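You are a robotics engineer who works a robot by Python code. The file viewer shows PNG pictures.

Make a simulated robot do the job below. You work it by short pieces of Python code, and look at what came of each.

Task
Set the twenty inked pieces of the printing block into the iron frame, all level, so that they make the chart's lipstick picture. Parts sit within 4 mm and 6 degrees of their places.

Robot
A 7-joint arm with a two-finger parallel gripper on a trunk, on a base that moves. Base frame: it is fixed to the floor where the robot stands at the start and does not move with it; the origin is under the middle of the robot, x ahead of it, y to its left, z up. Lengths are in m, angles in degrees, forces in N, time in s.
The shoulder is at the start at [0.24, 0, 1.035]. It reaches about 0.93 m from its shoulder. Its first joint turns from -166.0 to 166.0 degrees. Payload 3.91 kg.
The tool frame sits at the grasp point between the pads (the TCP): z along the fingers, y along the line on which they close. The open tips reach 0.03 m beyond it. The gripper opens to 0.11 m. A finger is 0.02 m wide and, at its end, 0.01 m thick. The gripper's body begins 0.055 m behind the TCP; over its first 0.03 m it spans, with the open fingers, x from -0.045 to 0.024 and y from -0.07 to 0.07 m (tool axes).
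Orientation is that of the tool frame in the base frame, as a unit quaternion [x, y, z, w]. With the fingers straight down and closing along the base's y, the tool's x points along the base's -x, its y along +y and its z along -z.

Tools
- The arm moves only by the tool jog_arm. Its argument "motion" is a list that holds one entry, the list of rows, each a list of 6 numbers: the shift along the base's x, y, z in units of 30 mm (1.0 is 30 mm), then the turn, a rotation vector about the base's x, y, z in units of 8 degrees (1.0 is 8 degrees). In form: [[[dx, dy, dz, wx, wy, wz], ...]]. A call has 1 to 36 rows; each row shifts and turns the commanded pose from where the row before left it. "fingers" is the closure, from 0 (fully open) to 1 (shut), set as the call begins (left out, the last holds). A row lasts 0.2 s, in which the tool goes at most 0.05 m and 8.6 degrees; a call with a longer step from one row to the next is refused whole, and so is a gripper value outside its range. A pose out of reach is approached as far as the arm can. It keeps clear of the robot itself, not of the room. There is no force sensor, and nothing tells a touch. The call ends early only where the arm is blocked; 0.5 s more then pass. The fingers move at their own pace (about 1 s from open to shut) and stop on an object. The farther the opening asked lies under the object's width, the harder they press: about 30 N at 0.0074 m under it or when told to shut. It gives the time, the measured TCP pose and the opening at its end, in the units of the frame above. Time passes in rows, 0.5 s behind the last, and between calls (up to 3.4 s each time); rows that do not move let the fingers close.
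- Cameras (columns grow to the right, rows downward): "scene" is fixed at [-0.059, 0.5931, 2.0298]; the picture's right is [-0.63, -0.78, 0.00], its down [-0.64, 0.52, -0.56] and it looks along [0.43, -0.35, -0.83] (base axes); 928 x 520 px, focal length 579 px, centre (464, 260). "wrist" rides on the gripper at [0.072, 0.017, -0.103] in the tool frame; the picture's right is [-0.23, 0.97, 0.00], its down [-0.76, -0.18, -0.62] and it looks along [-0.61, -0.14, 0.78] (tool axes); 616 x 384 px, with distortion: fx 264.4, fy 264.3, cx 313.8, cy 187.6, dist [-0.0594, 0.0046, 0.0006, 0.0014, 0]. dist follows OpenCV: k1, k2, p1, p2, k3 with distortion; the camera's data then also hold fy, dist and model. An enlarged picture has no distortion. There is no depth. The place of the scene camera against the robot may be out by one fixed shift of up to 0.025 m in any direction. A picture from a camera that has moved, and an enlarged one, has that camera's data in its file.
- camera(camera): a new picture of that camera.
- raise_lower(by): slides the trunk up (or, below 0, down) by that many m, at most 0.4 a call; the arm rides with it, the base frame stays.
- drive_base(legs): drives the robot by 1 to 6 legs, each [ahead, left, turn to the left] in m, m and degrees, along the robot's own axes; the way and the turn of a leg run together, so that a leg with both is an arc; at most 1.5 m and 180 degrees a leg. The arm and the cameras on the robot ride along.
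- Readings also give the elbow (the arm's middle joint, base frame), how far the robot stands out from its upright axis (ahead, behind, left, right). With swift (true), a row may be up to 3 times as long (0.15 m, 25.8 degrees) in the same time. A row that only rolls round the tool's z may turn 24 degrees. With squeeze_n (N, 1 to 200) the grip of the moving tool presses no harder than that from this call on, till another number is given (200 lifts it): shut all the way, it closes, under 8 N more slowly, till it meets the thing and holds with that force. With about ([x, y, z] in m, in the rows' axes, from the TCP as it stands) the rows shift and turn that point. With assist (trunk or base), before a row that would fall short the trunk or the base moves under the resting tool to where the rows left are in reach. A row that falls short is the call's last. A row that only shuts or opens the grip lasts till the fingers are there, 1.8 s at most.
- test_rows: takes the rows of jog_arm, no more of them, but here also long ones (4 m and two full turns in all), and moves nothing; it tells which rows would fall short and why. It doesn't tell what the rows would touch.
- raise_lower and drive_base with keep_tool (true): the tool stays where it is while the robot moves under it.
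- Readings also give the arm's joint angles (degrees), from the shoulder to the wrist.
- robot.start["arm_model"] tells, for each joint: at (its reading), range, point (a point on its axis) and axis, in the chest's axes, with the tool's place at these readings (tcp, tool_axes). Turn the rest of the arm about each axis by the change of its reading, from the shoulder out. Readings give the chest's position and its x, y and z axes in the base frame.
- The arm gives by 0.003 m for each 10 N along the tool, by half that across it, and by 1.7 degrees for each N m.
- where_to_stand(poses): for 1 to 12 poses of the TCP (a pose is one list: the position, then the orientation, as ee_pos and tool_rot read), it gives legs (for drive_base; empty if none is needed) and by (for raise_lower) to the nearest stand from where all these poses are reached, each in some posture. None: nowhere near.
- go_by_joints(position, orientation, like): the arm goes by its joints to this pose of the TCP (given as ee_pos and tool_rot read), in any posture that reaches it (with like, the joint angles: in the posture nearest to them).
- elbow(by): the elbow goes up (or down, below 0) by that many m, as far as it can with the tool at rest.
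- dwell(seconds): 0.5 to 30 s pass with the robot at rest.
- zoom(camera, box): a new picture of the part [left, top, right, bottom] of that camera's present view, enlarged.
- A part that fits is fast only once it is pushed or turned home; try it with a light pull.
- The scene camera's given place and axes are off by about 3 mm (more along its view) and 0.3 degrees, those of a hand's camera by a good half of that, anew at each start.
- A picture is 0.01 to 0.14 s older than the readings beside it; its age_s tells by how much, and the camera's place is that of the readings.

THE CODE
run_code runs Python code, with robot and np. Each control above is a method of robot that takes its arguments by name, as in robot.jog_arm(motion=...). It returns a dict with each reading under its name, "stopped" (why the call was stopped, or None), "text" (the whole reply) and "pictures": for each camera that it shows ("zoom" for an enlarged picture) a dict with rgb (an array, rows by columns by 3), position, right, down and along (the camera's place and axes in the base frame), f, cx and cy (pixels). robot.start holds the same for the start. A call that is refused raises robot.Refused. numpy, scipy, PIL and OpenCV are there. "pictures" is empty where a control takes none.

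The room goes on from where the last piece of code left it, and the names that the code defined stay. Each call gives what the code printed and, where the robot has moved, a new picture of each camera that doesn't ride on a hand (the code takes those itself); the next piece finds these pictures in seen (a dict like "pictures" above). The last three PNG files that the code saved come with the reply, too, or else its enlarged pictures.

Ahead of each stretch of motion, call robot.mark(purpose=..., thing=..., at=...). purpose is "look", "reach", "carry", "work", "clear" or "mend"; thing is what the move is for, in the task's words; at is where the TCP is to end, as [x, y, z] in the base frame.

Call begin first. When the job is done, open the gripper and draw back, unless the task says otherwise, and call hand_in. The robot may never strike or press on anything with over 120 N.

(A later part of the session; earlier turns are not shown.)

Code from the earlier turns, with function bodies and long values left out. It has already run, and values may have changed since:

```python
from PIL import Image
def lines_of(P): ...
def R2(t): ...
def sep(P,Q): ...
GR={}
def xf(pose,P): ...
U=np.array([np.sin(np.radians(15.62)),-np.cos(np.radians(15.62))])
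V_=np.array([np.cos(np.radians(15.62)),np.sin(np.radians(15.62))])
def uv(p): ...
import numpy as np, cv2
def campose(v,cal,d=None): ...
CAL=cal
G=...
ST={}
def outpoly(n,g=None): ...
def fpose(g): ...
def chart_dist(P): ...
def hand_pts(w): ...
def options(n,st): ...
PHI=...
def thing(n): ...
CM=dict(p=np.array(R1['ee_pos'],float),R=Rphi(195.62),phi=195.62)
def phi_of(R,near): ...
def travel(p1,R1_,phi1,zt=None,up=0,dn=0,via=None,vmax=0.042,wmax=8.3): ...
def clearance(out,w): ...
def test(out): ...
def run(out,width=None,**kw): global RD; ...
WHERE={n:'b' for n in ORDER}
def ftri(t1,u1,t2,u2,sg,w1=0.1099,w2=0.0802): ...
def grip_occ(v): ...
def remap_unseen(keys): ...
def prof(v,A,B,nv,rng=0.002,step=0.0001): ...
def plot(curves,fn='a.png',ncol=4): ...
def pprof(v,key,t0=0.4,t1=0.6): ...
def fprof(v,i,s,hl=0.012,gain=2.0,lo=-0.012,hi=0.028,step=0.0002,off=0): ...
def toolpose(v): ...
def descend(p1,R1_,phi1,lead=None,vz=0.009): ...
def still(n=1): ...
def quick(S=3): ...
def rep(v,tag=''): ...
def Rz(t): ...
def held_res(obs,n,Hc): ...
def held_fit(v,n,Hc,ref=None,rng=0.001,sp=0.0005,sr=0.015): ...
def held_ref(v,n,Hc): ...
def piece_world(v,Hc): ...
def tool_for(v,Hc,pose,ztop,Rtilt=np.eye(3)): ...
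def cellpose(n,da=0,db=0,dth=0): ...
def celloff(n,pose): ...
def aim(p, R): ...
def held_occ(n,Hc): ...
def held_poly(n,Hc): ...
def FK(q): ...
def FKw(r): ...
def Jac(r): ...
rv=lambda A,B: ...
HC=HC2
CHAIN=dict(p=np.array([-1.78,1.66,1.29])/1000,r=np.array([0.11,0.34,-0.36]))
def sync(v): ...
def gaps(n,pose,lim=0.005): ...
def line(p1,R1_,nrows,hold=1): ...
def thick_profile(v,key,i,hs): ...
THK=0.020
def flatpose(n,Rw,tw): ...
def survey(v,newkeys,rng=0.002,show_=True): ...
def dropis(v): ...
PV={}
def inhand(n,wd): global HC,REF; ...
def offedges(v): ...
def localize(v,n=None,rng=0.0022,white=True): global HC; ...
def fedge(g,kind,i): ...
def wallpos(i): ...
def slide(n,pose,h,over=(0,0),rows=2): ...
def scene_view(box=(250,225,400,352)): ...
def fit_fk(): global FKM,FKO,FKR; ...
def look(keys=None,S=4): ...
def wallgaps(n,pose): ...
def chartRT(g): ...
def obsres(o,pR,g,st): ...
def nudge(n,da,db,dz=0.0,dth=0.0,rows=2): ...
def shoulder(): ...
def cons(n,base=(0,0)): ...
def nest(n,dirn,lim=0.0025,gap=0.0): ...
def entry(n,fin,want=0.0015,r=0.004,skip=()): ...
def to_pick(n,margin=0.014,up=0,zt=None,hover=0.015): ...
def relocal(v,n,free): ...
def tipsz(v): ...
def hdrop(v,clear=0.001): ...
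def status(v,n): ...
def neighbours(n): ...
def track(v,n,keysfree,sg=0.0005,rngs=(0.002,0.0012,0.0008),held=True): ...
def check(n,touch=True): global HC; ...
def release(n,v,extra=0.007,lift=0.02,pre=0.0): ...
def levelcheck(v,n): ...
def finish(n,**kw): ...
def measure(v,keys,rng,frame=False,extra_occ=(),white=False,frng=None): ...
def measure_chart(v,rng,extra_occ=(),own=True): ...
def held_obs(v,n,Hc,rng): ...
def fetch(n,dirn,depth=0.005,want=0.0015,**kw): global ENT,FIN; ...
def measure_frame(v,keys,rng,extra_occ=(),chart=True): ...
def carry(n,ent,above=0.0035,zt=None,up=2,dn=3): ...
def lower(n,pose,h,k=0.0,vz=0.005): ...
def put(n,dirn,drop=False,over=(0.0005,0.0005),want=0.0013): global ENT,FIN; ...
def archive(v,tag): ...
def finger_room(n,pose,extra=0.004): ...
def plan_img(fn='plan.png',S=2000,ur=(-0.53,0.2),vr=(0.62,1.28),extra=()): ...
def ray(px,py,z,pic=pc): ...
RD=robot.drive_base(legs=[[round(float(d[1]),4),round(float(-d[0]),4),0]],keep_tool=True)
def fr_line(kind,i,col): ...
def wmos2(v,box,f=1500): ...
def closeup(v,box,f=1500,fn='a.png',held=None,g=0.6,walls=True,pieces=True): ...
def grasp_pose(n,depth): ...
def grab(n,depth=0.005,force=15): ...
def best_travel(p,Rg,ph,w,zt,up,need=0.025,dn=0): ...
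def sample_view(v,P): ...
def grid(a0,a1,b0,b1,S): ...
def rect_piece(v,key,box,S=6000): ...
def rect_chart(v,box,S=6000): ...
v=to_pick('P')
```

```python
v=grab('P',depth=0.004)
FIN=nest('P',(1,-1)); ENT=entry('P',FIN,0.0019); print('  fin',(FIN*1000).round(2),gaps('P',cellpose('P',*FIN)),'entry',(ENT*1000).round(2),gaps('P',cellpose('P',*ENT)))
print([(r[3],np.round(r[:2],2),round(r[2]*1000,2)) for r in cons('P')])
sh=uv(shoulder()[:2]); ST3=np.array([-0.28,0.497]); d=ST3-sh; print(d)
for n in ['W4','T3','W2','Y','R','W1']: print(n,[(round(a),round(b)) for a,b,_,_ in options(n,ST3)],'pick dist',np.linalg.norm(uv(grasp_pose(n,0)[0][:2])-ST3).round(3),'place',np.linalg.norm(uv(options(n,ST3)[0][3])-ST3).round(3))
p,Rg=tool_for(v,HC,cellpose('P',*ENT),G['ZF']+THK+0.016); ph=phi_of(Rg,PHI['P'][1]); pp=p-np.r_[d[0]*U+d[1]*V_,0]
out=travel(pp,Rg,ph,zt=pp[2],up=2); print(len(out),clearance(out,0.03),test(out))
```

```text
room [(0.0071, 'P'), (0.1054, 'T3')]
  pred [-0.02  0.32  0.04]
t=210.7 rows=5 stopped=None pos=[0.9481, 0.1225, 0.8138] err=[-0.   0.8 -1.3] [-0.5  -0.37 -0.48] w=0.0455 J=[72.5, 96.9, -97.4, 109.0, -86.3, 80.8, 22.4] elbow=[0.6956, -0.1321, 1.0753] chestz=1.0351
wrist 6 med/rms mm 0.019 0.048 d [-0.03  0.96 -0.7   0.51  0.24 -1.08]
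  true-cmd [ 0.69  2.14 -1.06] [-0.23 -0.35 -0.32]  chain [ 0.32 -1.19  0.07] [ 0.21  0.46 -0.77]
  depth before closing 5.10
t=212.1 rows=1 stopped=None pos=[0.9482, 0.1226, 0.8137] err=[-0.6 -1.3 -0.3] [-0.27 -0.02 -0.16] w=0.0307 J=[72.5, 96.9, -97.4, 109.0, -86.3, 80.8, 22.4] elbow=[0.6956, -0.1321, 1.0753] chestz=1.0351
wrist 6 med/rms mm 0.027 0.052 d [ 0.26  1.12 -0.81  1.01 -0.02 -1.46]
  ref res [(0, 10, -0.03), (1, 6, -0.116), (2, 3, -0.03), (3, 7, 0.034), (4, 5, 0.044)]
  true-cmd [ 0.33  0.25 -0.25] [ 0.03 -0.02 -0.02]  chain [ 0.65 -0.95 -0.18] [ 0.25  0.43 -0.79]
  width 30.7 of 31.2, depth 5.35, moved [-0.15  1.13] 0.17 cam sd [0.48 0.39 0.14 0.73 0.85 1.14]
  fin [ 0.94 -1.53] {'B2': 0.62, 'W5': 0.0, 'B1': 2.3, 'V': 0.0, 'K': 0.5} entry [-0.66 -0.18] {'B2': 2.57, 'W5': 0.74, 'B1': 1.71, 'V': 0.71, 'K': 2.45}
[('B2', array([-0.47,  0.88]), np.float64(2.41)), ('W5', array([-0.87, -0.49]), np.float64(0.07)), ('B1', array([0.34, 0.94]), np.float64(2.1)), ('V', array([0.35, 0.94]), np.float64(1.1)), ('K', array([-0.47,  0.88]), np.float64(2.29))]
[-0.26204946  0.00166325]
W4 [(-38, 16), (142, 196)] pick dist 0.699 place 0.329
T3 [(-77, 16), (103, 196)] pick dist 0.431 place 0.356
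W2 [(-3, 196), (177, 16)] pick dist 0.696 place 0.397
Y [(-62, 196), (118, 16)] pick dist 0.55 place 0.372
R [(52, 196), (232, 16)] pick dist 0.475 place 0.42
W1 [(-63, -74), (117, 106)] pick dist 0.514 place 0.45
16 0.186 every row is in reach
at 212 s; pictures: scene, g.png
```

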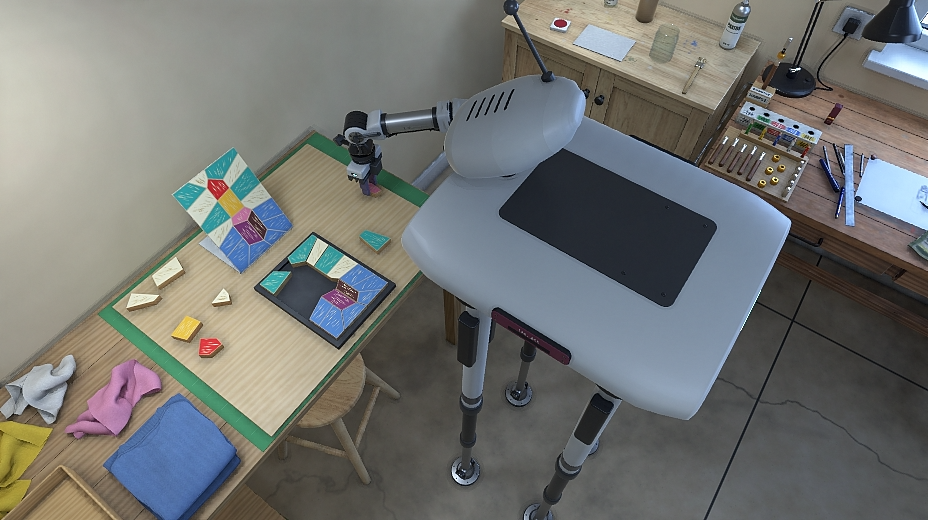

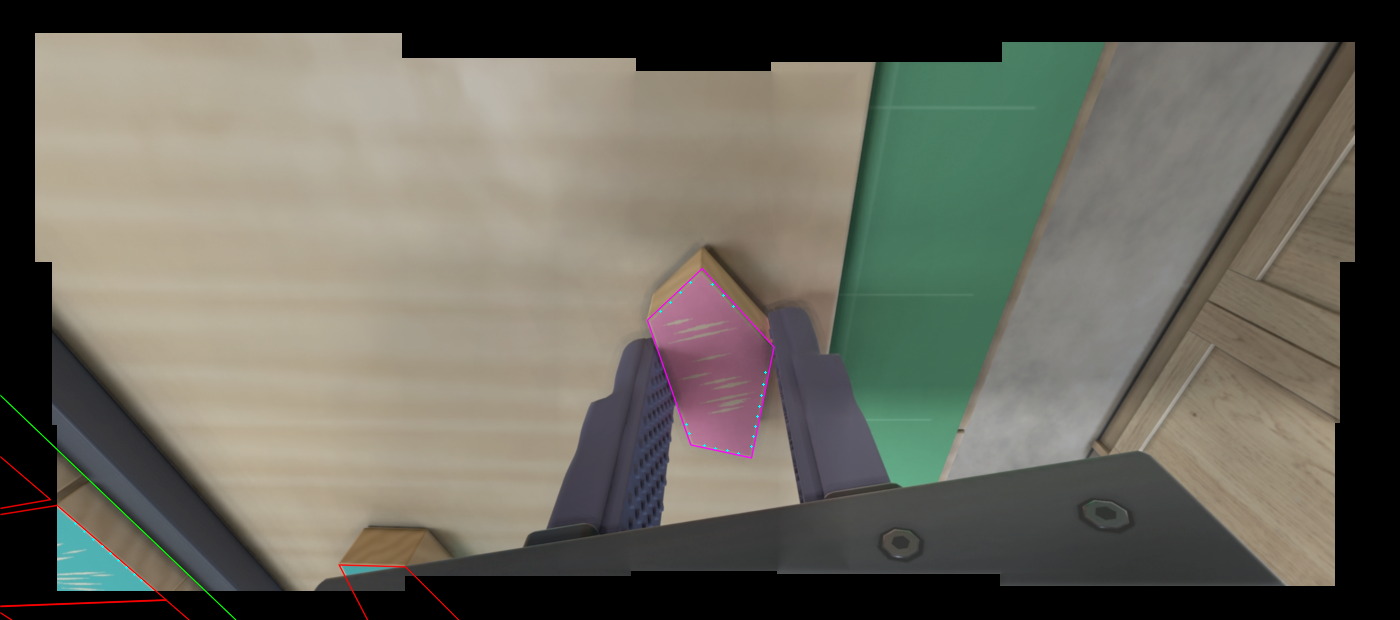

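```python
def allcons(n):
    f=fpose(G); tof=lambda P:(P-f[:2])@R2(f[2]); P=outpoly(n); rows={}
    for nv,g,nm in zip(([0,1],[-1,0],[0,-1],[1,0]),wallgaps(n,cellpose(n)),('near','right','far','left')):
        if g<0.012: rows[nm]=np.array([[*nv,g]],float)
    for m,w_ in WHERE.items():
        if w_=='f' and m!=n:
            Q=tof(xf(ST[(m,'f')],outpoly(m))); c_=[]
            if sep(P,Q)>0.01: continue
            for a,b in zip(*lines_of(Q)): c_.append((a[0],a[1],(P@a).min()-b))
            for a,b in zip(*lines_of(P)): c_.append((-a[0],-a[1],(Q@a).min()-b))
            rows[m]=np.array(c_)
    return rows
def entry(n,fin,want=0.0015,r=0.0045,skip=()):
    g=np.arange(-r,r+1e-9,0.00005); X=np.stack(np.meshgrid(g,g),-1).reshape(-1,2); X=X[np.linalg.norm(X,axis=1)<=r]
    m=np.min([((X+fin)@A[:,:2].T+A[:,2]).max(1) for k_,A in allcons(n).items() if k_ not in skip],0)
    return fin+X[np.argmax(np.minimum(m,want)-0.05*np.linalg.norm(X,axis=1))]
ENT=entry('P',FIN,0.0016,r=0.0055); print(ENT,gaps('P',cellpose('P',*ENT)))
p,Rg=tool_for(v,HC,cellpose('P',*ENT),G['ZF']+THK+0.014); ph=phi_of(Rg,PHI['P'][1]); pp=p-np.r_[d[0]*U+d[1]*V_,0]
out=travel(pp,Rg,ph,zt=pp[2],up=2)
robot.mark(purpose='carry',thing=thing('P'),at=tool_for(v,HC,cellpose('P'),G['ZF'])[0].round(4).tolist())
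run(out)
hd=np.radians(RD['robot x, y, heading'][2]); dw=d[0]*U+d[1]*V_; leg=[float(dw@[np.cos(hd),np.sin(hd)]),float(dw@[-np.sin(hd),np.cos(hd)]),0]; print(leg, 'z',RD['ee_pos'][2])
assert RD['ee_pos'][2]>pp[2]-0.004 and not RD['stopped']
RD=robot.drive_base(legs=[np.round(leg,4).tolist()]); print(RD['text']); print(uv(shoulder()[:2]))
CM['p']=CM['p']+np.r_[dw,0]
```

```text
[-0.00261159  0.00152244] {'B2': 4.99, 'W5': 1.61, 'B1': 2.65, 'V': 1.65, 'K': 4.87}
t=215.7 rows=16 stopped=None pos=[0.8005, 0.134, 0.8543] err=[-3.6 -1.3  0.5] [ 0.06 -0.23  0.17] w=0.0307 J=[86.7, 109.4, -92.8, 136.6, -78.5, 74.5, 138.0] elbow=[0.6176, -0.1596, 1.1524] chestz=1.0326
[0.00019966944586633783, 0.26205466248702003, 0] z 0.8543
t: 218.4
ee_pos: [0.7343, 0.379, 0.855]
tool_rot: [0.795, -0.607, 0.001, 0.002]
gripper_width: 0.0307
joint angles: [86.7, 109.4, -92.8, 136.6, -78.5, 74.4, 138.0]
elbow: [0.544, 0.0852, 1.1505]
trunk travel left (down, up): [-0.549, 0.134]
robot x, y, heading: [0.1708, 0.3299, 15.3]
stands out: [0.61, 0.34, 0.34, 0.415]
chest position: [0.3088, 0.3692, 1.0336]
chest axes: [[0.9641, 0.2656, 0.0], [-0.2656, 0.9641, 0.0002], [0.0001, -0.0002, 1.0]]
[-0.27203882  0.4968058 ]
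at 218 s; pictures: scene
```

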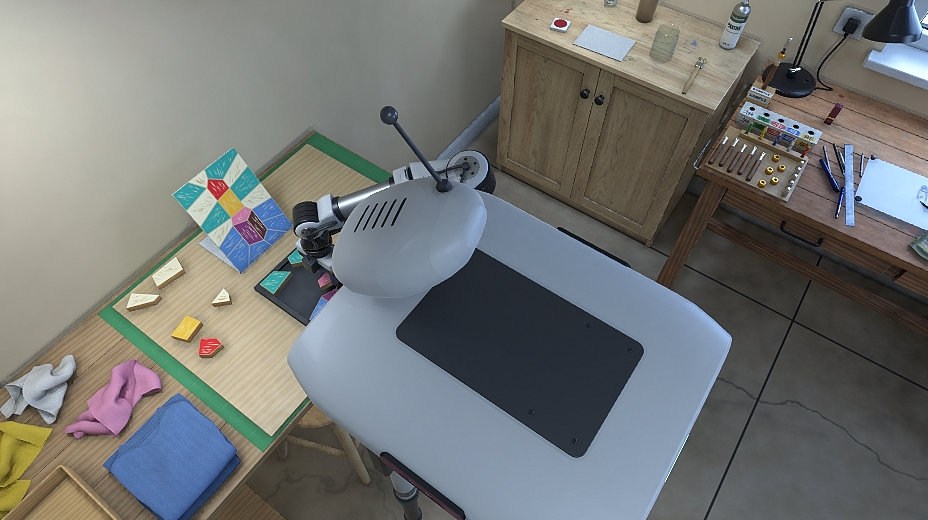

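```python
v=check('P'); CHAIN['p']=np.zeros(3); CH0=np.zeros(3)
print([(o['key'],o['i'],len(o['xy'])) for o in v['obs']])
```

```text
held: edges [(0, 10), (1, 7), (2, 5), (3, 8), (4, 5)] slip mm [-0.05  0.04 -0.1 ] deg [-0.05 -0.04  0.14] chi 0.52
wrist 62 med/rms mm 0.020 0.067 d [ 0.03 -0.5   0.78  1.34  1.43  0.41]
   moved V [-0.64 -0.75 -6.15] -> [-0.74 -0.48 -2.8 ] sd [0.05 0.05 2.19]
  true-cmd [ -0.25 -10.12   1.69] [ 0.03 -0.38  0.27]  chain [  0.4  -11.07   1.52] [ 0.28  0.06 -0.52]
  P: off [ 7.06 -1.16] 0.40deg, under 35.60 above floor, tilt [-0.11 -0.32], tips 28.44 over tops, gaps {'B2': -1.83, 'W5': -5.54, 'V': 2.14, 'K': -2.19} cam sd [0.04 0.04 0.02]
   off edges [(('F', 'it'), 2, -0.21), (('F', 'if'), 2, -0.26), (('F', 'ot'), 2, -0.18), (('F', 'if'), 3, -0.31)]
[(('T1', 'f'), 0, 4), (('T1', 'f'), 1, 10), (('T1', 'f'), 2, 6), (('B5', 'f'), 0, 9), (('B5', 'f'), 1, 9), (('B5', 'f'), 2, 6), (('B5', 'f'), 3, 5), (('T2', 'f'), 0, 8), (('T2', 'f'), 1, 18), (('T2', 'f'), 2, 3), (('T2', 'f'), 3, 22), (('T2', 'f'), 4, 4), (('B4', 'f'), 0, 19), (('B4', 'f'), 1, 5), (('B4', 'f'), 2, 9), (('B4', 'f'), 3, 12), (('B6', 'f'), 0, 9), (('B6', 'f'), 3, 8), (('B6', 'f'), 4, 5), (('B2', 'f'), 0, 8), (('B2', 'f'), 2, 9), (('B2', 'f'), 3, 9), (('W5', 'f'), 1, 10), (('W5', 'f'), 3, 15), (('T4', 'f'), 0, 16), (('T4', 'f'), 1, 5), (('T4', 'f'), 2, 17), (('T4', 'f'), 3, 9), (('B3', 'f'), 0, 3), (('B3', 'f'), 1, 13), (('W3', 'f'), 0, 17), (('W3', 'f'), 1, 8), (('W3', 'f'), 2, 18), (('W3', 'f'), 3, 5), (('B1', 'f'), 2, 4), (('V', 'f'), 0, 9), (('V', 'f'), 1, 11), (('K', 'f'), 0, 6), (('K', 'f'), 1, 15), (('K', 'f'), 3, 12), (('F', 'ot'), 0, 17), (('F', 'ot'), 1, 5), (('F', 'it'), 2, 3), (('F', 'if'), 2, 3), (('F', 'ot'), 2, 6), (('F', 'if'), 3, 7), (('F', 'chart'), 0, 8), (('F',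 'chart'), 1, 3), (('F', 'chart'), 2, 3), (('F', 'chart'), 3, 3), (('F', 'chart'), 0, 12), (('F', 'chart'), 1, 3), (('F', 'chart'), 2, 6), (('F', 'chart'), 3, 8), (('F', 'chart'), 0, 3), (('F', 'chart'), 1, 8), (('F', 'chart'), 2, 3), (('F', 'chart'), 0, 6), (('F', 'chart'), 1, 3), (('F', 'chart'), 3, 3), (('F', 'chart'), 0, 3), (('F', 'chart'), 3, 3)]
at 218 s; pictures: a.png
```

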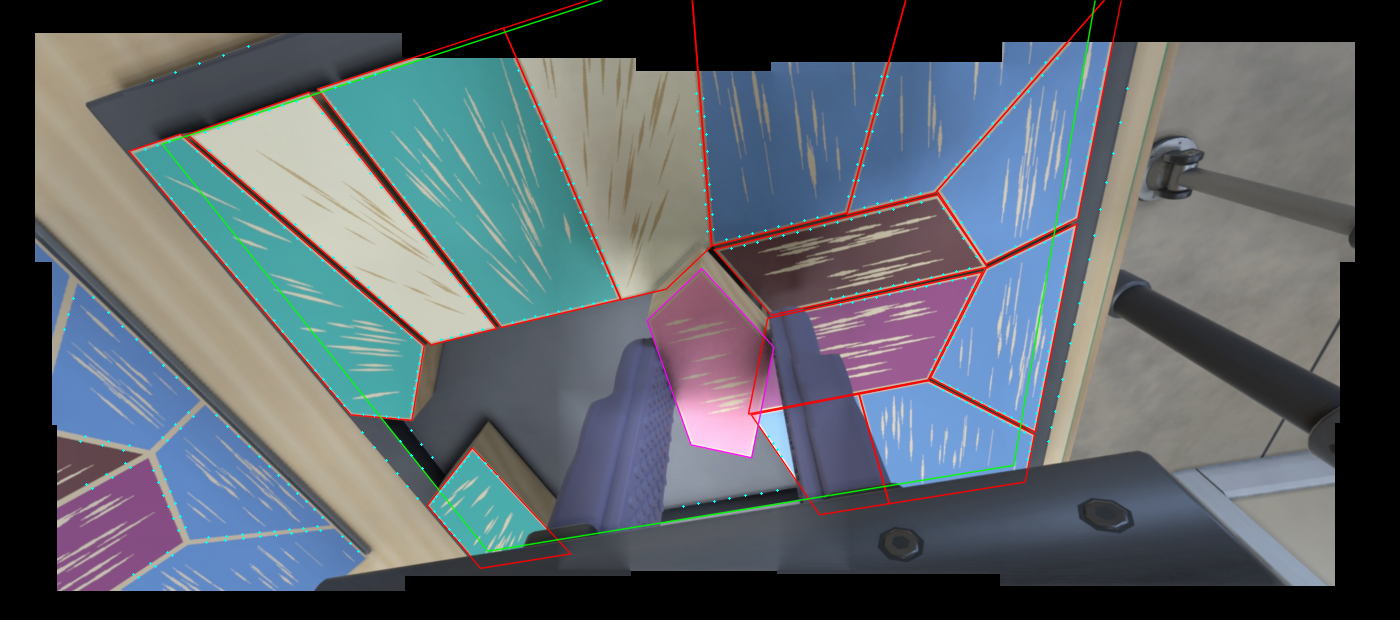

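```python
ENT=entry('P',FIN,0.0016,r=0.0055); print(ENT,gaps('P',cellpose('P',*ENT)))
v=lower('P',cellpose('P',*ENT),0.0218,vz=0.007)
```

```text
[-0.00261159  0.00162244] {'W5': 1.63, 'B1': 2.75, 'V': 1.62, 'K': 4.77}
  move [  0.3   10.06 -13.8 ] pred [0. 0. 0.]
t=219.6 rows=5 stopped=None pos=[0.7346, 0.3894, 0.8403] err=[-0.6  1.4 -1.4] [ 0.22  0.08 -0.34] w=0.0307 J=[84.2, 108.6, -95.3, 136.5, -80.3, 73.3, 140.5] elbow=[0.561, 0.0899, 1.1471] chestz=1.0336
  held: edges [(0, 10), (1, 7), (2, 5), (3, 7), (4, 5)] slip mm [-0.01  0.01 -0.03] deg [0.05 0.01 0.01] chi 0.52
wrist 57 med/rms mm 0.026 0.071 d [-0.51  0.39 -0.79  0.76  0.74 -2.96]
  true-cmd [ 0.1   0.7  -0.18] [ 0.28  0.04 -0.11]  chain [ 0.1   0.7  -0.18] [ 0.56  0.1  -0.63]
  P: off [-3.49  1.96] -0.10deg, under 21.62 above floor, tilt [ 0.29 -0.08], tips 14.42 over tops, gaps {'W5': 2.25, 'B1': 2.83, 'V': 1.74} cam sd [0.03 0.03 0.02]
   off edges [(('V', 'f'), 3, -0.15), (('F', 'it'), 2, -0.21), (('F', 'if'), 2, -0.32), (('F', 'ot'), 2, -0.15), (('F', 'if'), 3, -0.34)]
at 220 s; pictures: scene, a.png
```

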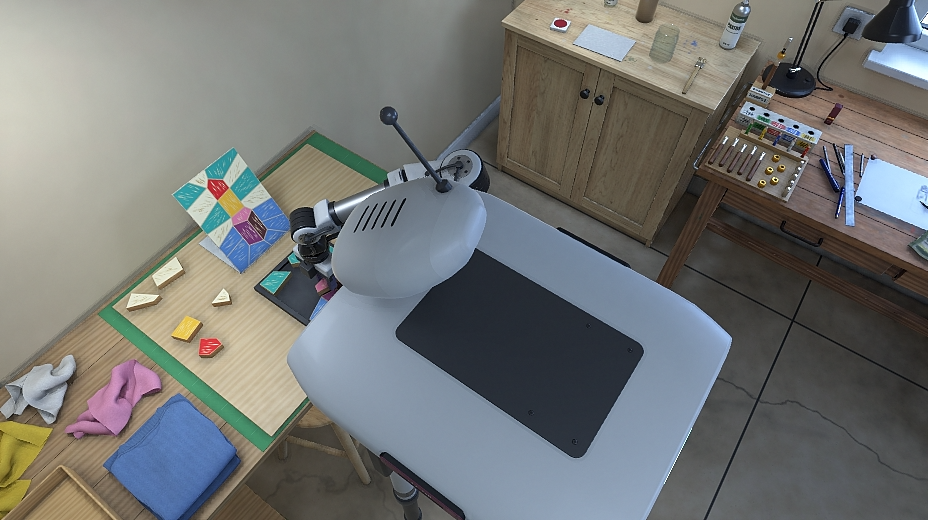

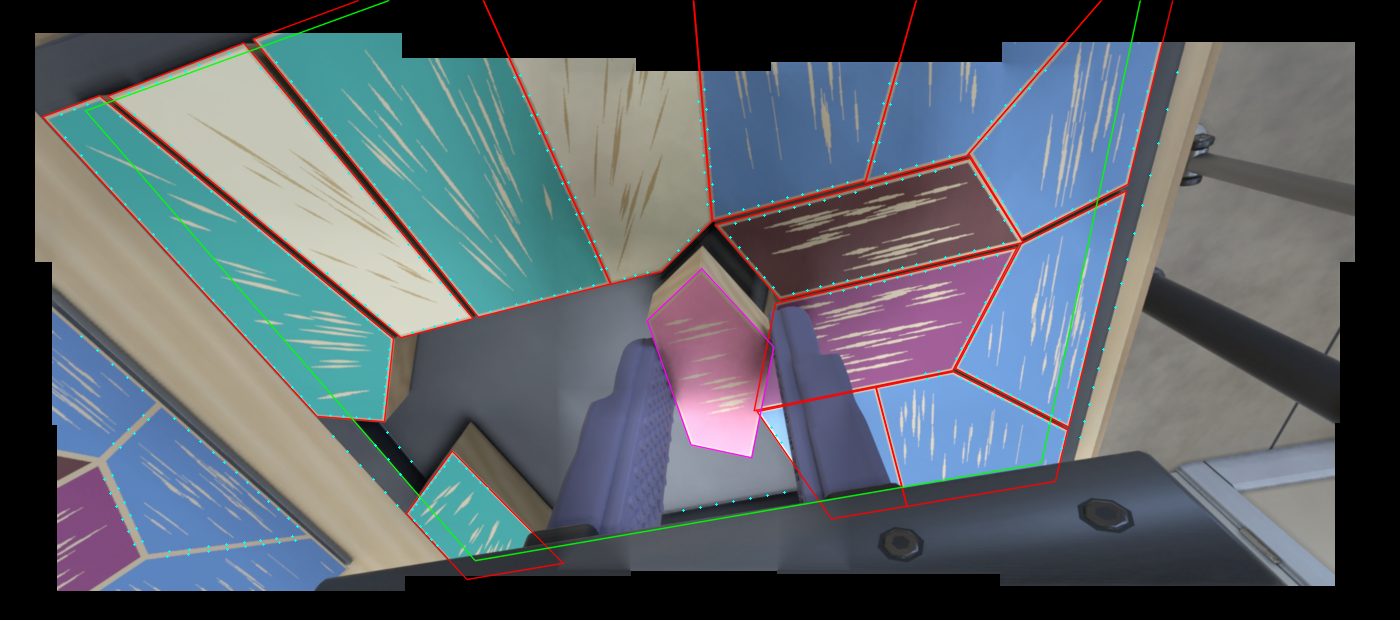

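```python
v=lower('P',cellpose('P',-0.003,0.0018),hdrop(PV['P'][-1],0.0016))
FIN=nest('P',(1,-1)); print(FIN)
v=slide('P',cellpose('P',*FIN),hdrop(PV['P'][-1],0.0012),over=(0.0002,-0.0005))
```

```text
move [ -0.02  -0.28 -12.77] pred [0. 0. 0.]
t=220.7 rows=5 stopped=None pos=[0.7357, 0.3881, 0.8284] err=[ 0.4 -0.3 -0.3] [-0.56 -0.07 -0.17] w=0.0307 J=[83.2, 108.1, -97.5, 136.5, -82.5, 72.7, 141.5] elbow=[0.5681, 0.0946, 1.1384] chestz=1.0336
  held: edges [(0, 10), (1, 7), (2, 5), (3, 7), (4, 5)] slip mm [-0.01  0.   -0.02] deg [-0.03  0.02 -0.01] chi 0.52
wrist 50 med/rms mm 0.028 0.052 d [-0.08  0.22  0.79 -1.17  0.35  0.71]
  true-cmd [ 0.63 -0.08  0.65] [-0.41 -0.1  -0.1 ]  chain [0.73 0.62 0.47] [ 0.15  0.   -0.73]
  P: off [-2.43  2.37] -0.10deg, under 9.43 above floor, tilt [-0.4   0.05], tips 2.17 over tops, gaps {'W5': 1.13, 'B1': 3.59, 'V': 2.36} cam sd [0.03 0.04 0.02]
   off edges [(('F', 'it'), 2, -0.23)]
[ 0.00091621 -0.00131555]
  move [-3.02 -4.86 -1.05] [0.4  0.06 0.1 ]
t=221.4 rows=3 stopped=None pos=[0.7317, 0.3837, 0.8271] err=[-1.2  0.2 -1.2] [0.35 0.   0.3 ] w=0.0307 J=[84.7, 107.8, -97.4, 137.0, -82.6, 72.2, 140.0] elbow=[0.5618, 0.0871, 1.1411] chestz=1.0336
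  held: edges [(0, 10), (1, 7), (2, 5), (3, 7), (4, 5)] slip mm [ 0.  0. -0.] deg [0.02 0.   0.  ] chi 0.53
wrist 50 med/rms mm 0.023 0.051 d [-1.03 -1.15  0.2  -0.4  -0.02 -0.21]
   moved V [-0.65 -0.52 -5.19] -> [-0.77 -0.92  4.47] sd [0.05 0.06 2.22]
  true-cmd [-0.34 -0.11 -0.01] [ 0.34 -0.02  0.38]  chain [0.39 0.51 0.46] [ 0.49 -0.02 -0.34]
  P: off [ 0.87 -2.1 ] 0.39deg, under 8.42 above floor, tilt [ 0.32 -0.13], tips 1.25 over tops, gaps {'B2': 0.39, 'W5': 0.32, 'B1': 2.2, 'V': -0.24, 'K': -0.05} cam sd [0.03 0.03 0.02]
   off edges [(('F', 'it'), 2, -0.26)]
at 221 s; pictures: scene, a.png
```

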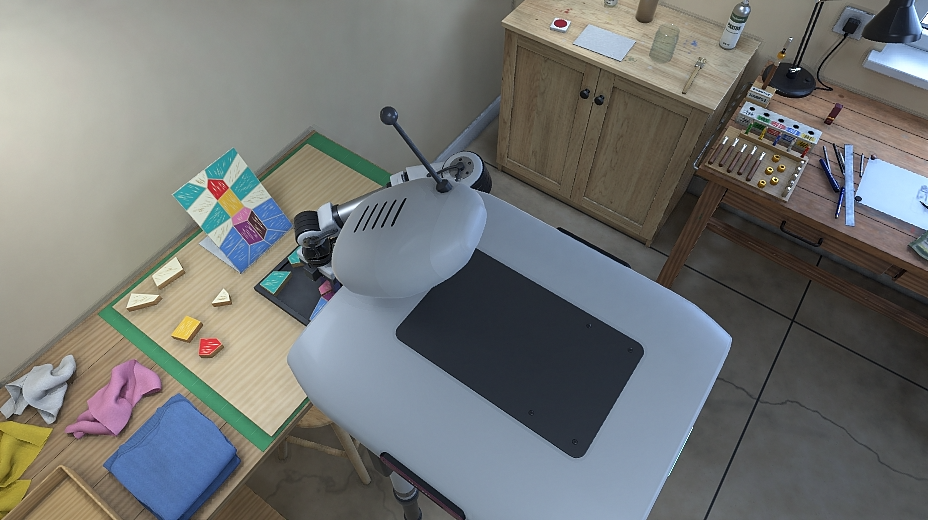

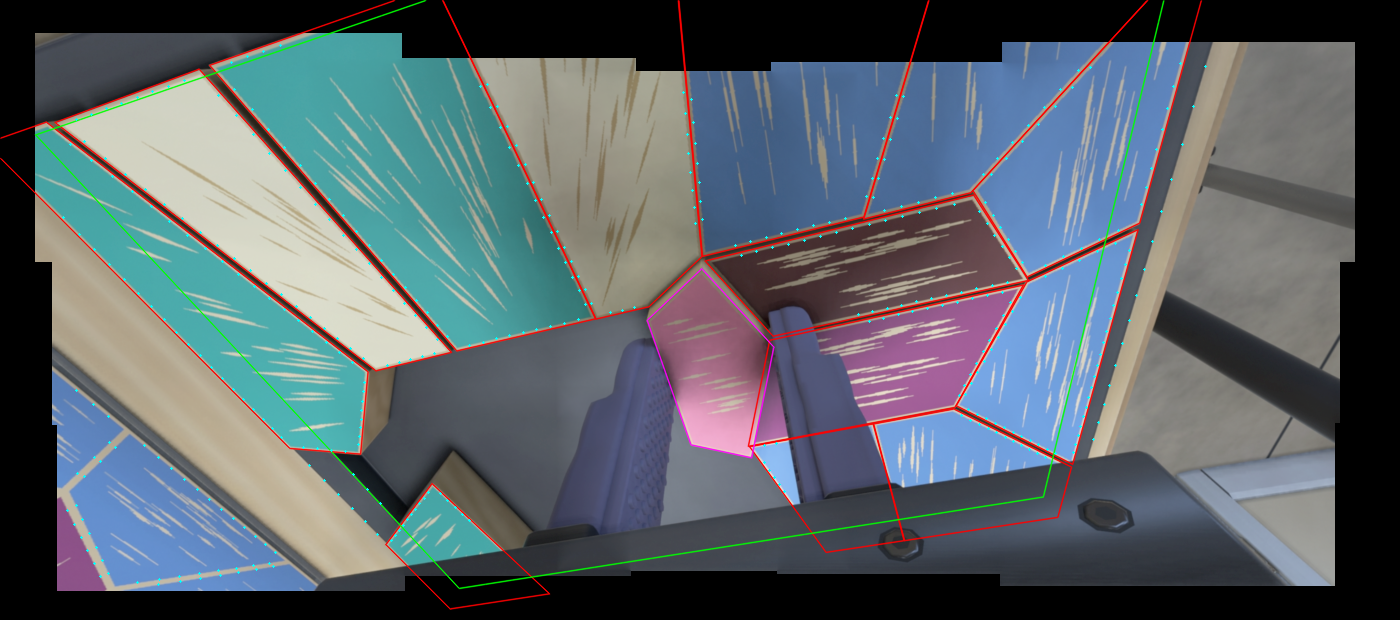

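```python
finish('P')
print([(k_,np.round(A[np.argmax(A[:,2])]*[1,1,1000],2)) for k_,A in allcons('W4').items()])
for n in ('W4','W2'):
    for i,g in enumerate(GR[n][:4]): print(n,i,g)
# wall position from the scene picture
r=robot.zoom(camera='scene',box=[60,220,260,340]); Image.fromarray(r['pictures']['zoom']['rgb']).save('zz.png')
```

```text
t=223.0 rows=5 stopped=None pos=[0.7313, 0.3832, 0.8477] err=[-1.3 -0.2 -0.6] [ 0.01  0.03 -0.09] w=0.0377 J=[85.9, 109.2, -94.1, 136.9, -79.2, 73.5, 138.8] elbow=[0.5503, 0.0869, 1.1488] chestz=1.0336
wrist 65 med/rms mm 0.023 0.066 d [ 0.09 -0.56  0.76  0.63  0.55  0.01]
   moved P [ 0.87 -2.1   6.79] -> [ 0.37 -1.81  9.16] sd [0.02 0.03 1.47]
  true-cmd [ 0.05 -0.96 -0.17] [-0.02 -0.02  0.01]  chain [ 0.44 -0.44  0.29] [ 0.46 -0.04 -0.33]
   off edges [(('F', 'it'), 2, -0.22), (('F', 'if'), 2, -0.3), (('F', 'ot'), 2, -0.16), (('F', 'if'), 3, -0.31)]
   level P: edges 5 dz 0.13+-0.29 tilt [-0.03  0.16] [0.53 0.29]
  SET P [ 0.37 -1.81] 0.52 {'B2': 0.88, 'W5': 0.57, 'B1': 1.78, 'V': -0.19, 'K': 0.53}
[('left', array([1.  , 0.  , 0.79])), ('B1', array([-0.3 ,  0.95,  1.51])), ('V', array([-0.3 ,  0.95,  1.31])), ('P', array([-0.87,  0.49,  1.62]))]
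W4 0 {'c': array([-0.08330174, -0.01459573]), 'n': array([ 0.30153139, -0.95345625]), 'w': np.float64(0.04031431232721288), 'kind': 'vtx13', 'off': np.float64(-0.018444682721580216), 'blk': ['T3', 'B1']}
W4 1 {'c': array([-0.08744129, -0.0178093 ]), 'n': array([0.08293543, 0.99655492]), 'w': np.float64(0.04211158321186301), 'kind': 'vtx4', 'off': np.float64(0.02291552794438774), 'blk': ['T3', 'B1']}
W4 2 {'c': array([-0.05693218, -0.0052092 ]), 'n': array([-0.99999889, -0.00148828]), 'w': np.float64(0.07058923421445532), 'kind': 'vtx6', 'off': np.float64(-0.008818972951306445), 'blk': ['T3', 'Y', 'P']}
W2 0 {'c': array([-0.08268226,  0.05644152]), 'n': array([ 0.28951686, -0.95717291]), 'w': np.float64(0.04607857342698962), 'kind': 'vtx14', 'off': np.float64(-0.024859873664930414), 'blk': ['T1', 'T3']}
W2 1 {'c': array([-0.05690344,  0.06147091]), 'n': array([ 0.99999933, -0.00115743]), 'w': np.float64(0.07067854102664213), 'kind': 'par27', 'off': np.float64(0.0), 'blk': ['R', 'Y']}
at 223 s; pictures: scene, z.png, zz.png
```

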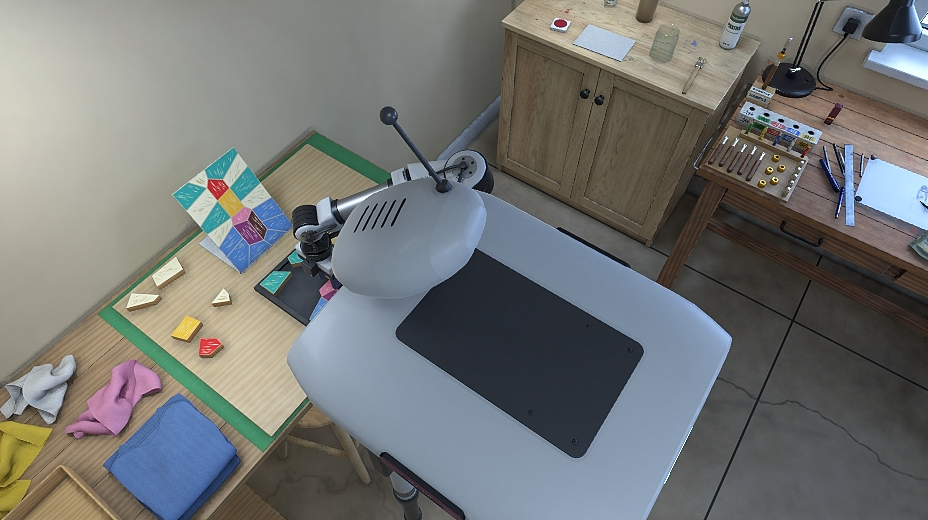

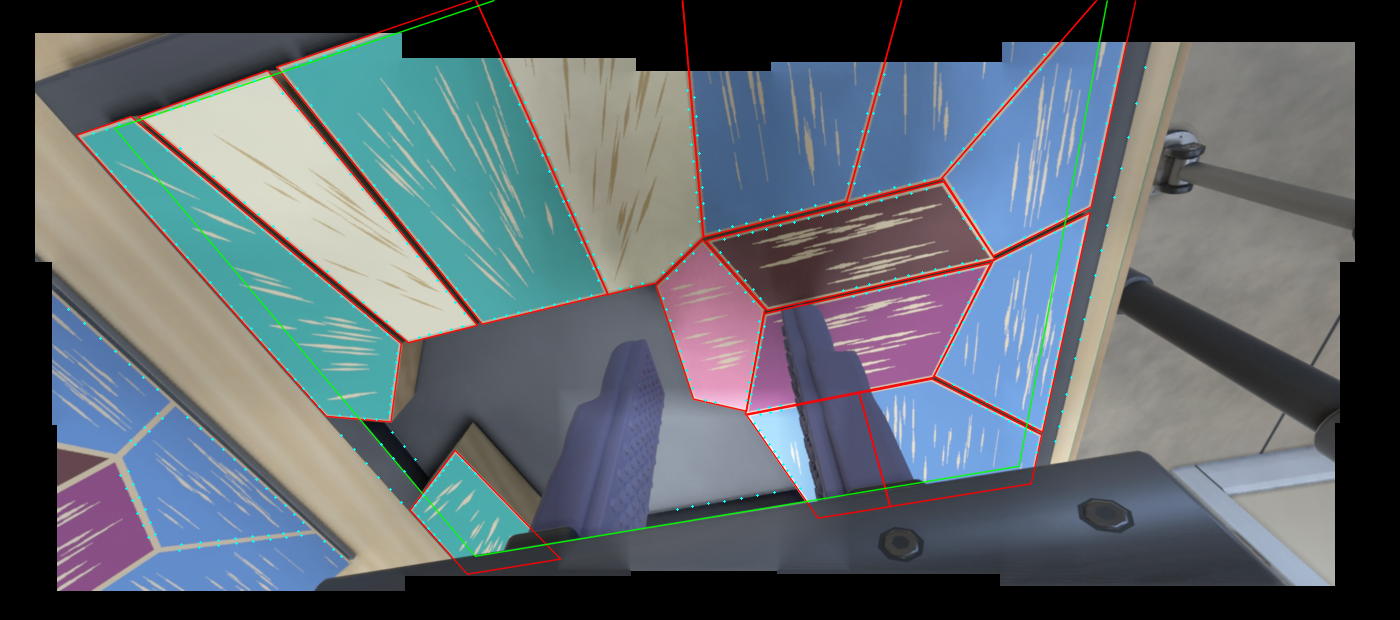

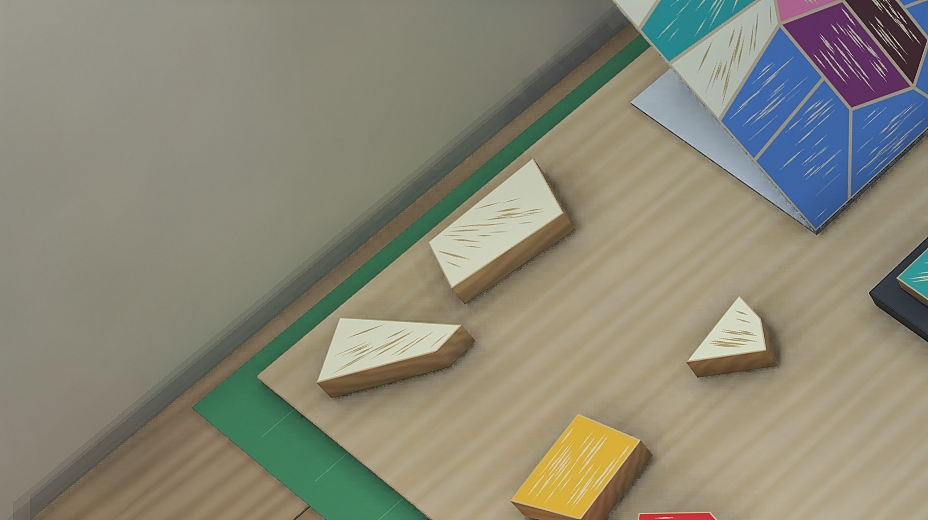

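```python
z=r['pictures']['zoom']
for px in [(330,272),(100,460),(600,48)]: print('table far edge',uv(ray(*px,0.762,z)[:2]).round(3))
print('W4 seen', uv(ray(340,319,G['ZB'],z)[:2]).round(3), uv(xf(ST[('W4','b')],outpoly('W4')).T).round(3) if False else [uv(q).round(3) for q in xf(ST[('W4','b')],outpoly('W4'))])
for n,phs in (('W4',(-38,142)),('W2',(-3,177))):
    keep=PHI[n]
    for ph0 in phs:
        PHI[n]=(ph0,keep[1]); p,Rg,ph,wd=grasp_pose(n,0.005); Hh=hand_pts(wd+0.014)@Rg.T+p
        print(n,ph0,'max v',(Hh[:,:2]@V_).max().round(3),'chart',chart_dist(Hh).min().round(3),'reach',np.linalg.norm(p[:2]-shoulder()[:2]).round(3))
    PHI[n]=keep
p,Rg,ph,wd=grasp_pose('W4',-0.015)
cl,out,dv,du=best_travel(p,Rg,ph,wd+0.014,G['ZF']+0.058,0); print(len(out),cl,dv,du,test(out+[(grasp_pose('W4',0.005)[0],Rg,ph)]),max(((hand_pts(wd+0.014)@o[1].T+o[0])[:,:2]@V_).max() for o in out))
```

```text
table far edge [-0.448  1.255]
table far edge [-0.602  1.257]
table far edge [-0.246  1.256]
W4 seen [-0.468  1.199] [array([-0.511,  1.181]), array([-0.458,  1.142]), array([-0.439,  1.144]), array([-0.476,  1.206])]
W4 -38 max v 1.242 chart 0.096 reach 0.701
W4 142 max v 1.253 chart 0.111 reach 0.701
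W2 -3 max v 1.283 chart 0.042 reach 0.697
W2 177 max v 1.255 chart 0.042 reach 0.697
15 0.032 0.0 -0.02 every row is in reach 1.2415522851697127
at 223 s; pictures: scene
```

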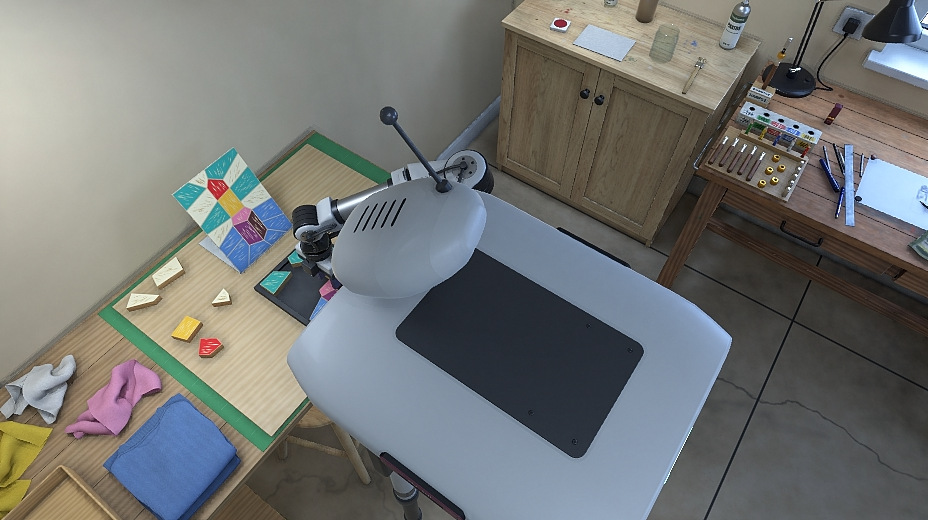

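```python
v=to_pick('W4')
print([(o['key'],o['i'],len(o['xy']),round(float(obsres(o,campose(v,CAL),G,ST).mean()*1000),2)) for o in v['obs']])
```

```text
W4 rows 16 phi -38 chart 0.032 0.0 -0.02 every row is in reach
t=226.7 rows=16 stopped=None pos=[1.002, 0.7637, 0.8348] err=[-1.8  2.9  0.7] [-0.4   0.26 -0.29] w=0.0864 J=[2.3, 94.5, -101.6, 38.1, -78.1, 86.8, 88.7] elbow=[0.7479, 0.5089, 1.0528] chestz=1.0323
wrist 4 med/rms mm 0.007 0.015 d [ 0.74  1.47  0.49  0.3   0.95 -0.37]
   ('W4', 'b') shift [0.43 1.39] -0.00 deg sd [0.53 0.52 1.67]
  true-cmd [-0.5  4.7 -0.2] [-0.24  0.14 -0.14]  chain [-0.06  4.26  0.09] [ 0.23  0.09 -0.47]
[(('W4', 'b'), 0, 15, 0.0), (('W4', 'b'), 1, 4, -0.01), (('W4', 'b'), 2, 17, -0.0), (('W4', 'b'), 3, 9, -0.01)]
at 227 s; pictures: scene, a.png
```

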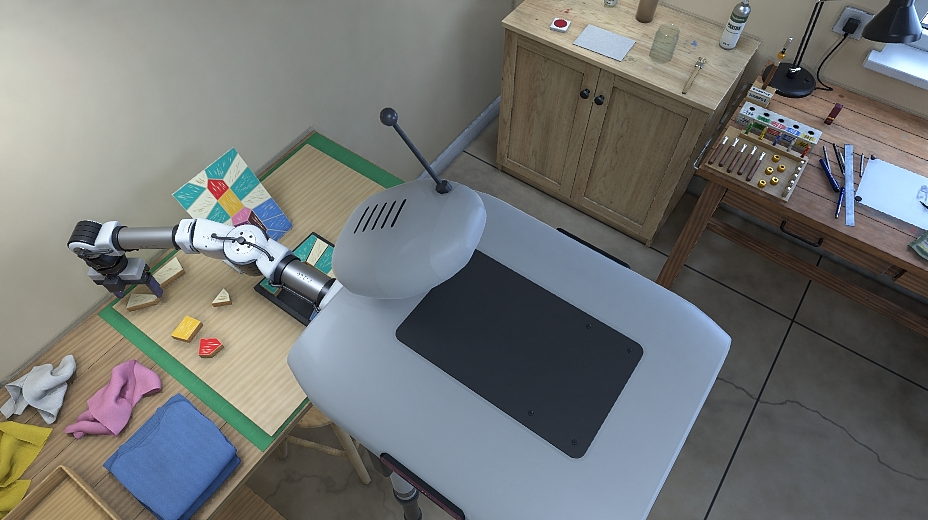

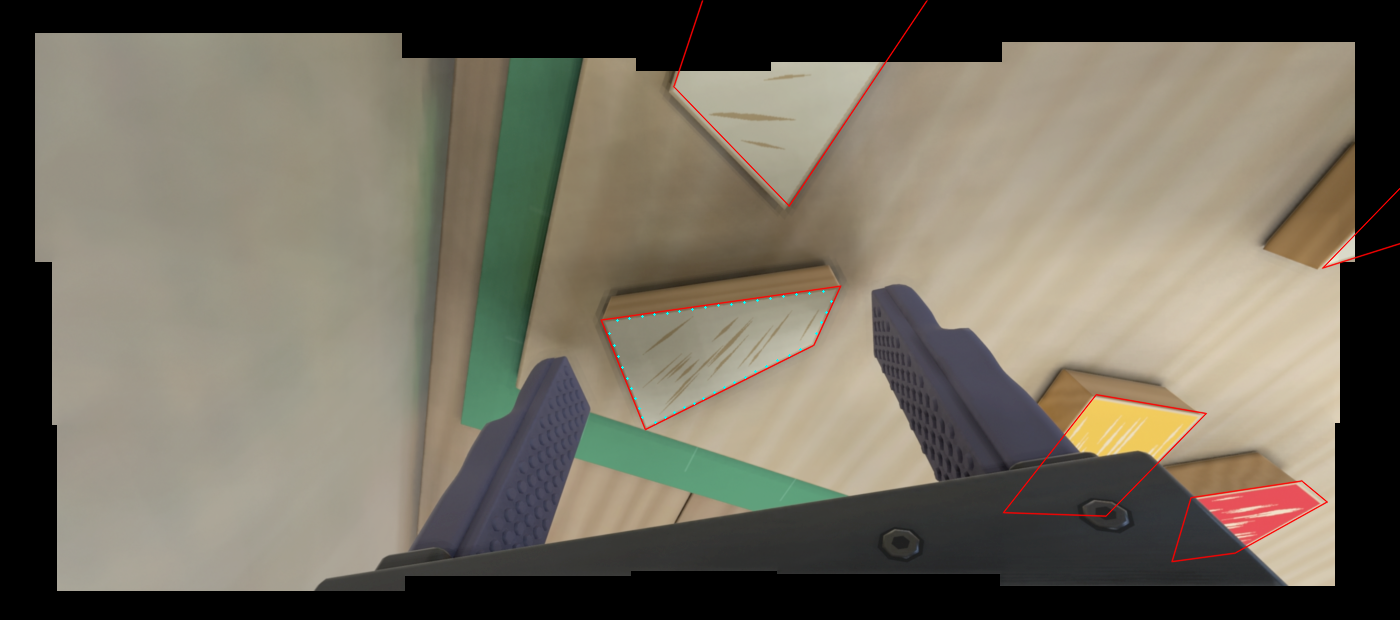

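```python
CH0=np.array([0.0002,0.002,0.0002])
v=grab('W4',depth=0.004)
FIN=nest('W4',(-1,-1)); ENT=entry('W4',FIN,0.0016,r=0.0055); print('  fin',(FIN*1000).round(2),gaps('W4',cellpose('W4',*FIN)),'entry',(ENT*1000).round(2),gaps('W4',cellpose('W4',*ENT)))
v=carry('W4',ENT)
```

```text
room [(0.007, 'W4'), (0.0259, 'W2')]
  pred [ 0.16 -1.35  0.07]
t=228.0 rows=5 stopped=None pos=[1.0035, 0.7617, 0.8152] err=[-0.6 -1.9  0.2] [-0.15 -0.07 -0.14] w=0.0864 J=[3.1, 93.2, -102.1, 39.1, -78.7, 85.0, 88.8] elbow=[0.7482, 0.5067, 1.0453] chestz=1.0323
wrist 4 med/rms mm 0.009 0.015 d [-0.96  1.97  0.07 -0.35  1.13  0.29]
  true-cmd [ 0.63 -1.27  0.67] [-0.03 -0.1  -0.01]  chain [0.57 2.98 0.76] [ 0.19 -0.01 -0.48]
  depth before closing 3.40
t=229.4 rows=1 stopped=None pos=[1.0035, 0.7617, 0.8152] err=[-1.2 -0.6 -0.5] [-0.11  0.03 -0.13] w=0.0713 J=[3.1, 93.2, -102.1, 39.1, -78.7, 85.0, 88.8] elbow=[0.7482, 0.5067, 1.0453] chestz=1.0323
wrist 4 med/rms mm 0.010 0.010 d [-0.09  1.25 -0.03 -0.54  0.87 -0.3 ]
  ref res [(0, 20, -0.009), (1, 5, 0.003), (2, 23, -0.008), (3, 13, -0.022)]
  true-cmd [ 0.84 -0.63 -0.13] [-0.02 -0.02 -0.04]  chain [1.41 2.35 0.62] [ 0.17 -0.02 -0.52]
  width 71.3 of 72.4, depth 3.53, moved [ 1.13 -0.2 ] -0.02 cam sd [0.49 0.49 0.14 0.95 0.96 1.2 ]
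  fin [-0.79 -1.63] {'left': -0.0, 'B1': 0.2, 'V': 0.15, 'P': 1.53} entry [0.81 1.42] {'left': 1.6, 'B1': 2.63, 'V': 2.43, 'P': 1.61}
W4 carry rows 19 phi 16 chart 0.028 0.0 0.0 every row is in reach
t=233.3 rows=19 stopped=None pos=[0.7291, 0.4479, 0.8446] err=[-2.2 -0.6 -0.5] [-0.09  0.34 -0.09] w=0.0713 J=[74.8, 102.5, -92.1, 136.9, -82.7, 79.6, 60.9] elbow=[0.6155, 0.1118, 1.1104] chestz=1.0342
  held: edges [(0, 20), (1, 5), (2, 23), (3, 13)] slip mm [ 0.01  0.03 -0.02] deg [-0.05 -0.    0.01] chi 0.09
wrist 24 med/rms mm 0.019 0.062 d [ 0.48 -0.32  1.02 -0.26  0.09  0.02]
   moved V [-0.68 -1.04  2.15] -> [-0.53 -1.04  4.78] sd [0.48 0.14 2.71]
  true-cmd [-0.88 -0.59 -0.47] [-0.    0.39 -0.07]  chain [0.54 1.76 0.15] [ 0.17  0.36 -0.59]
  W4: off [1.06 0.15] -0.07deg, under 23.09 above floor, tilt [0.1  0.42], tips 17.51 over tops, gaps {'left': 1.87, 'B1': 1.24, 'V': 1.16, 'P': 0.74} cam sd [0.08 0.06 0.05]
   off edges [(('F', 'if'), 3, -0.25)]
at 233 s; pictures: scene, g.png, a.png
```

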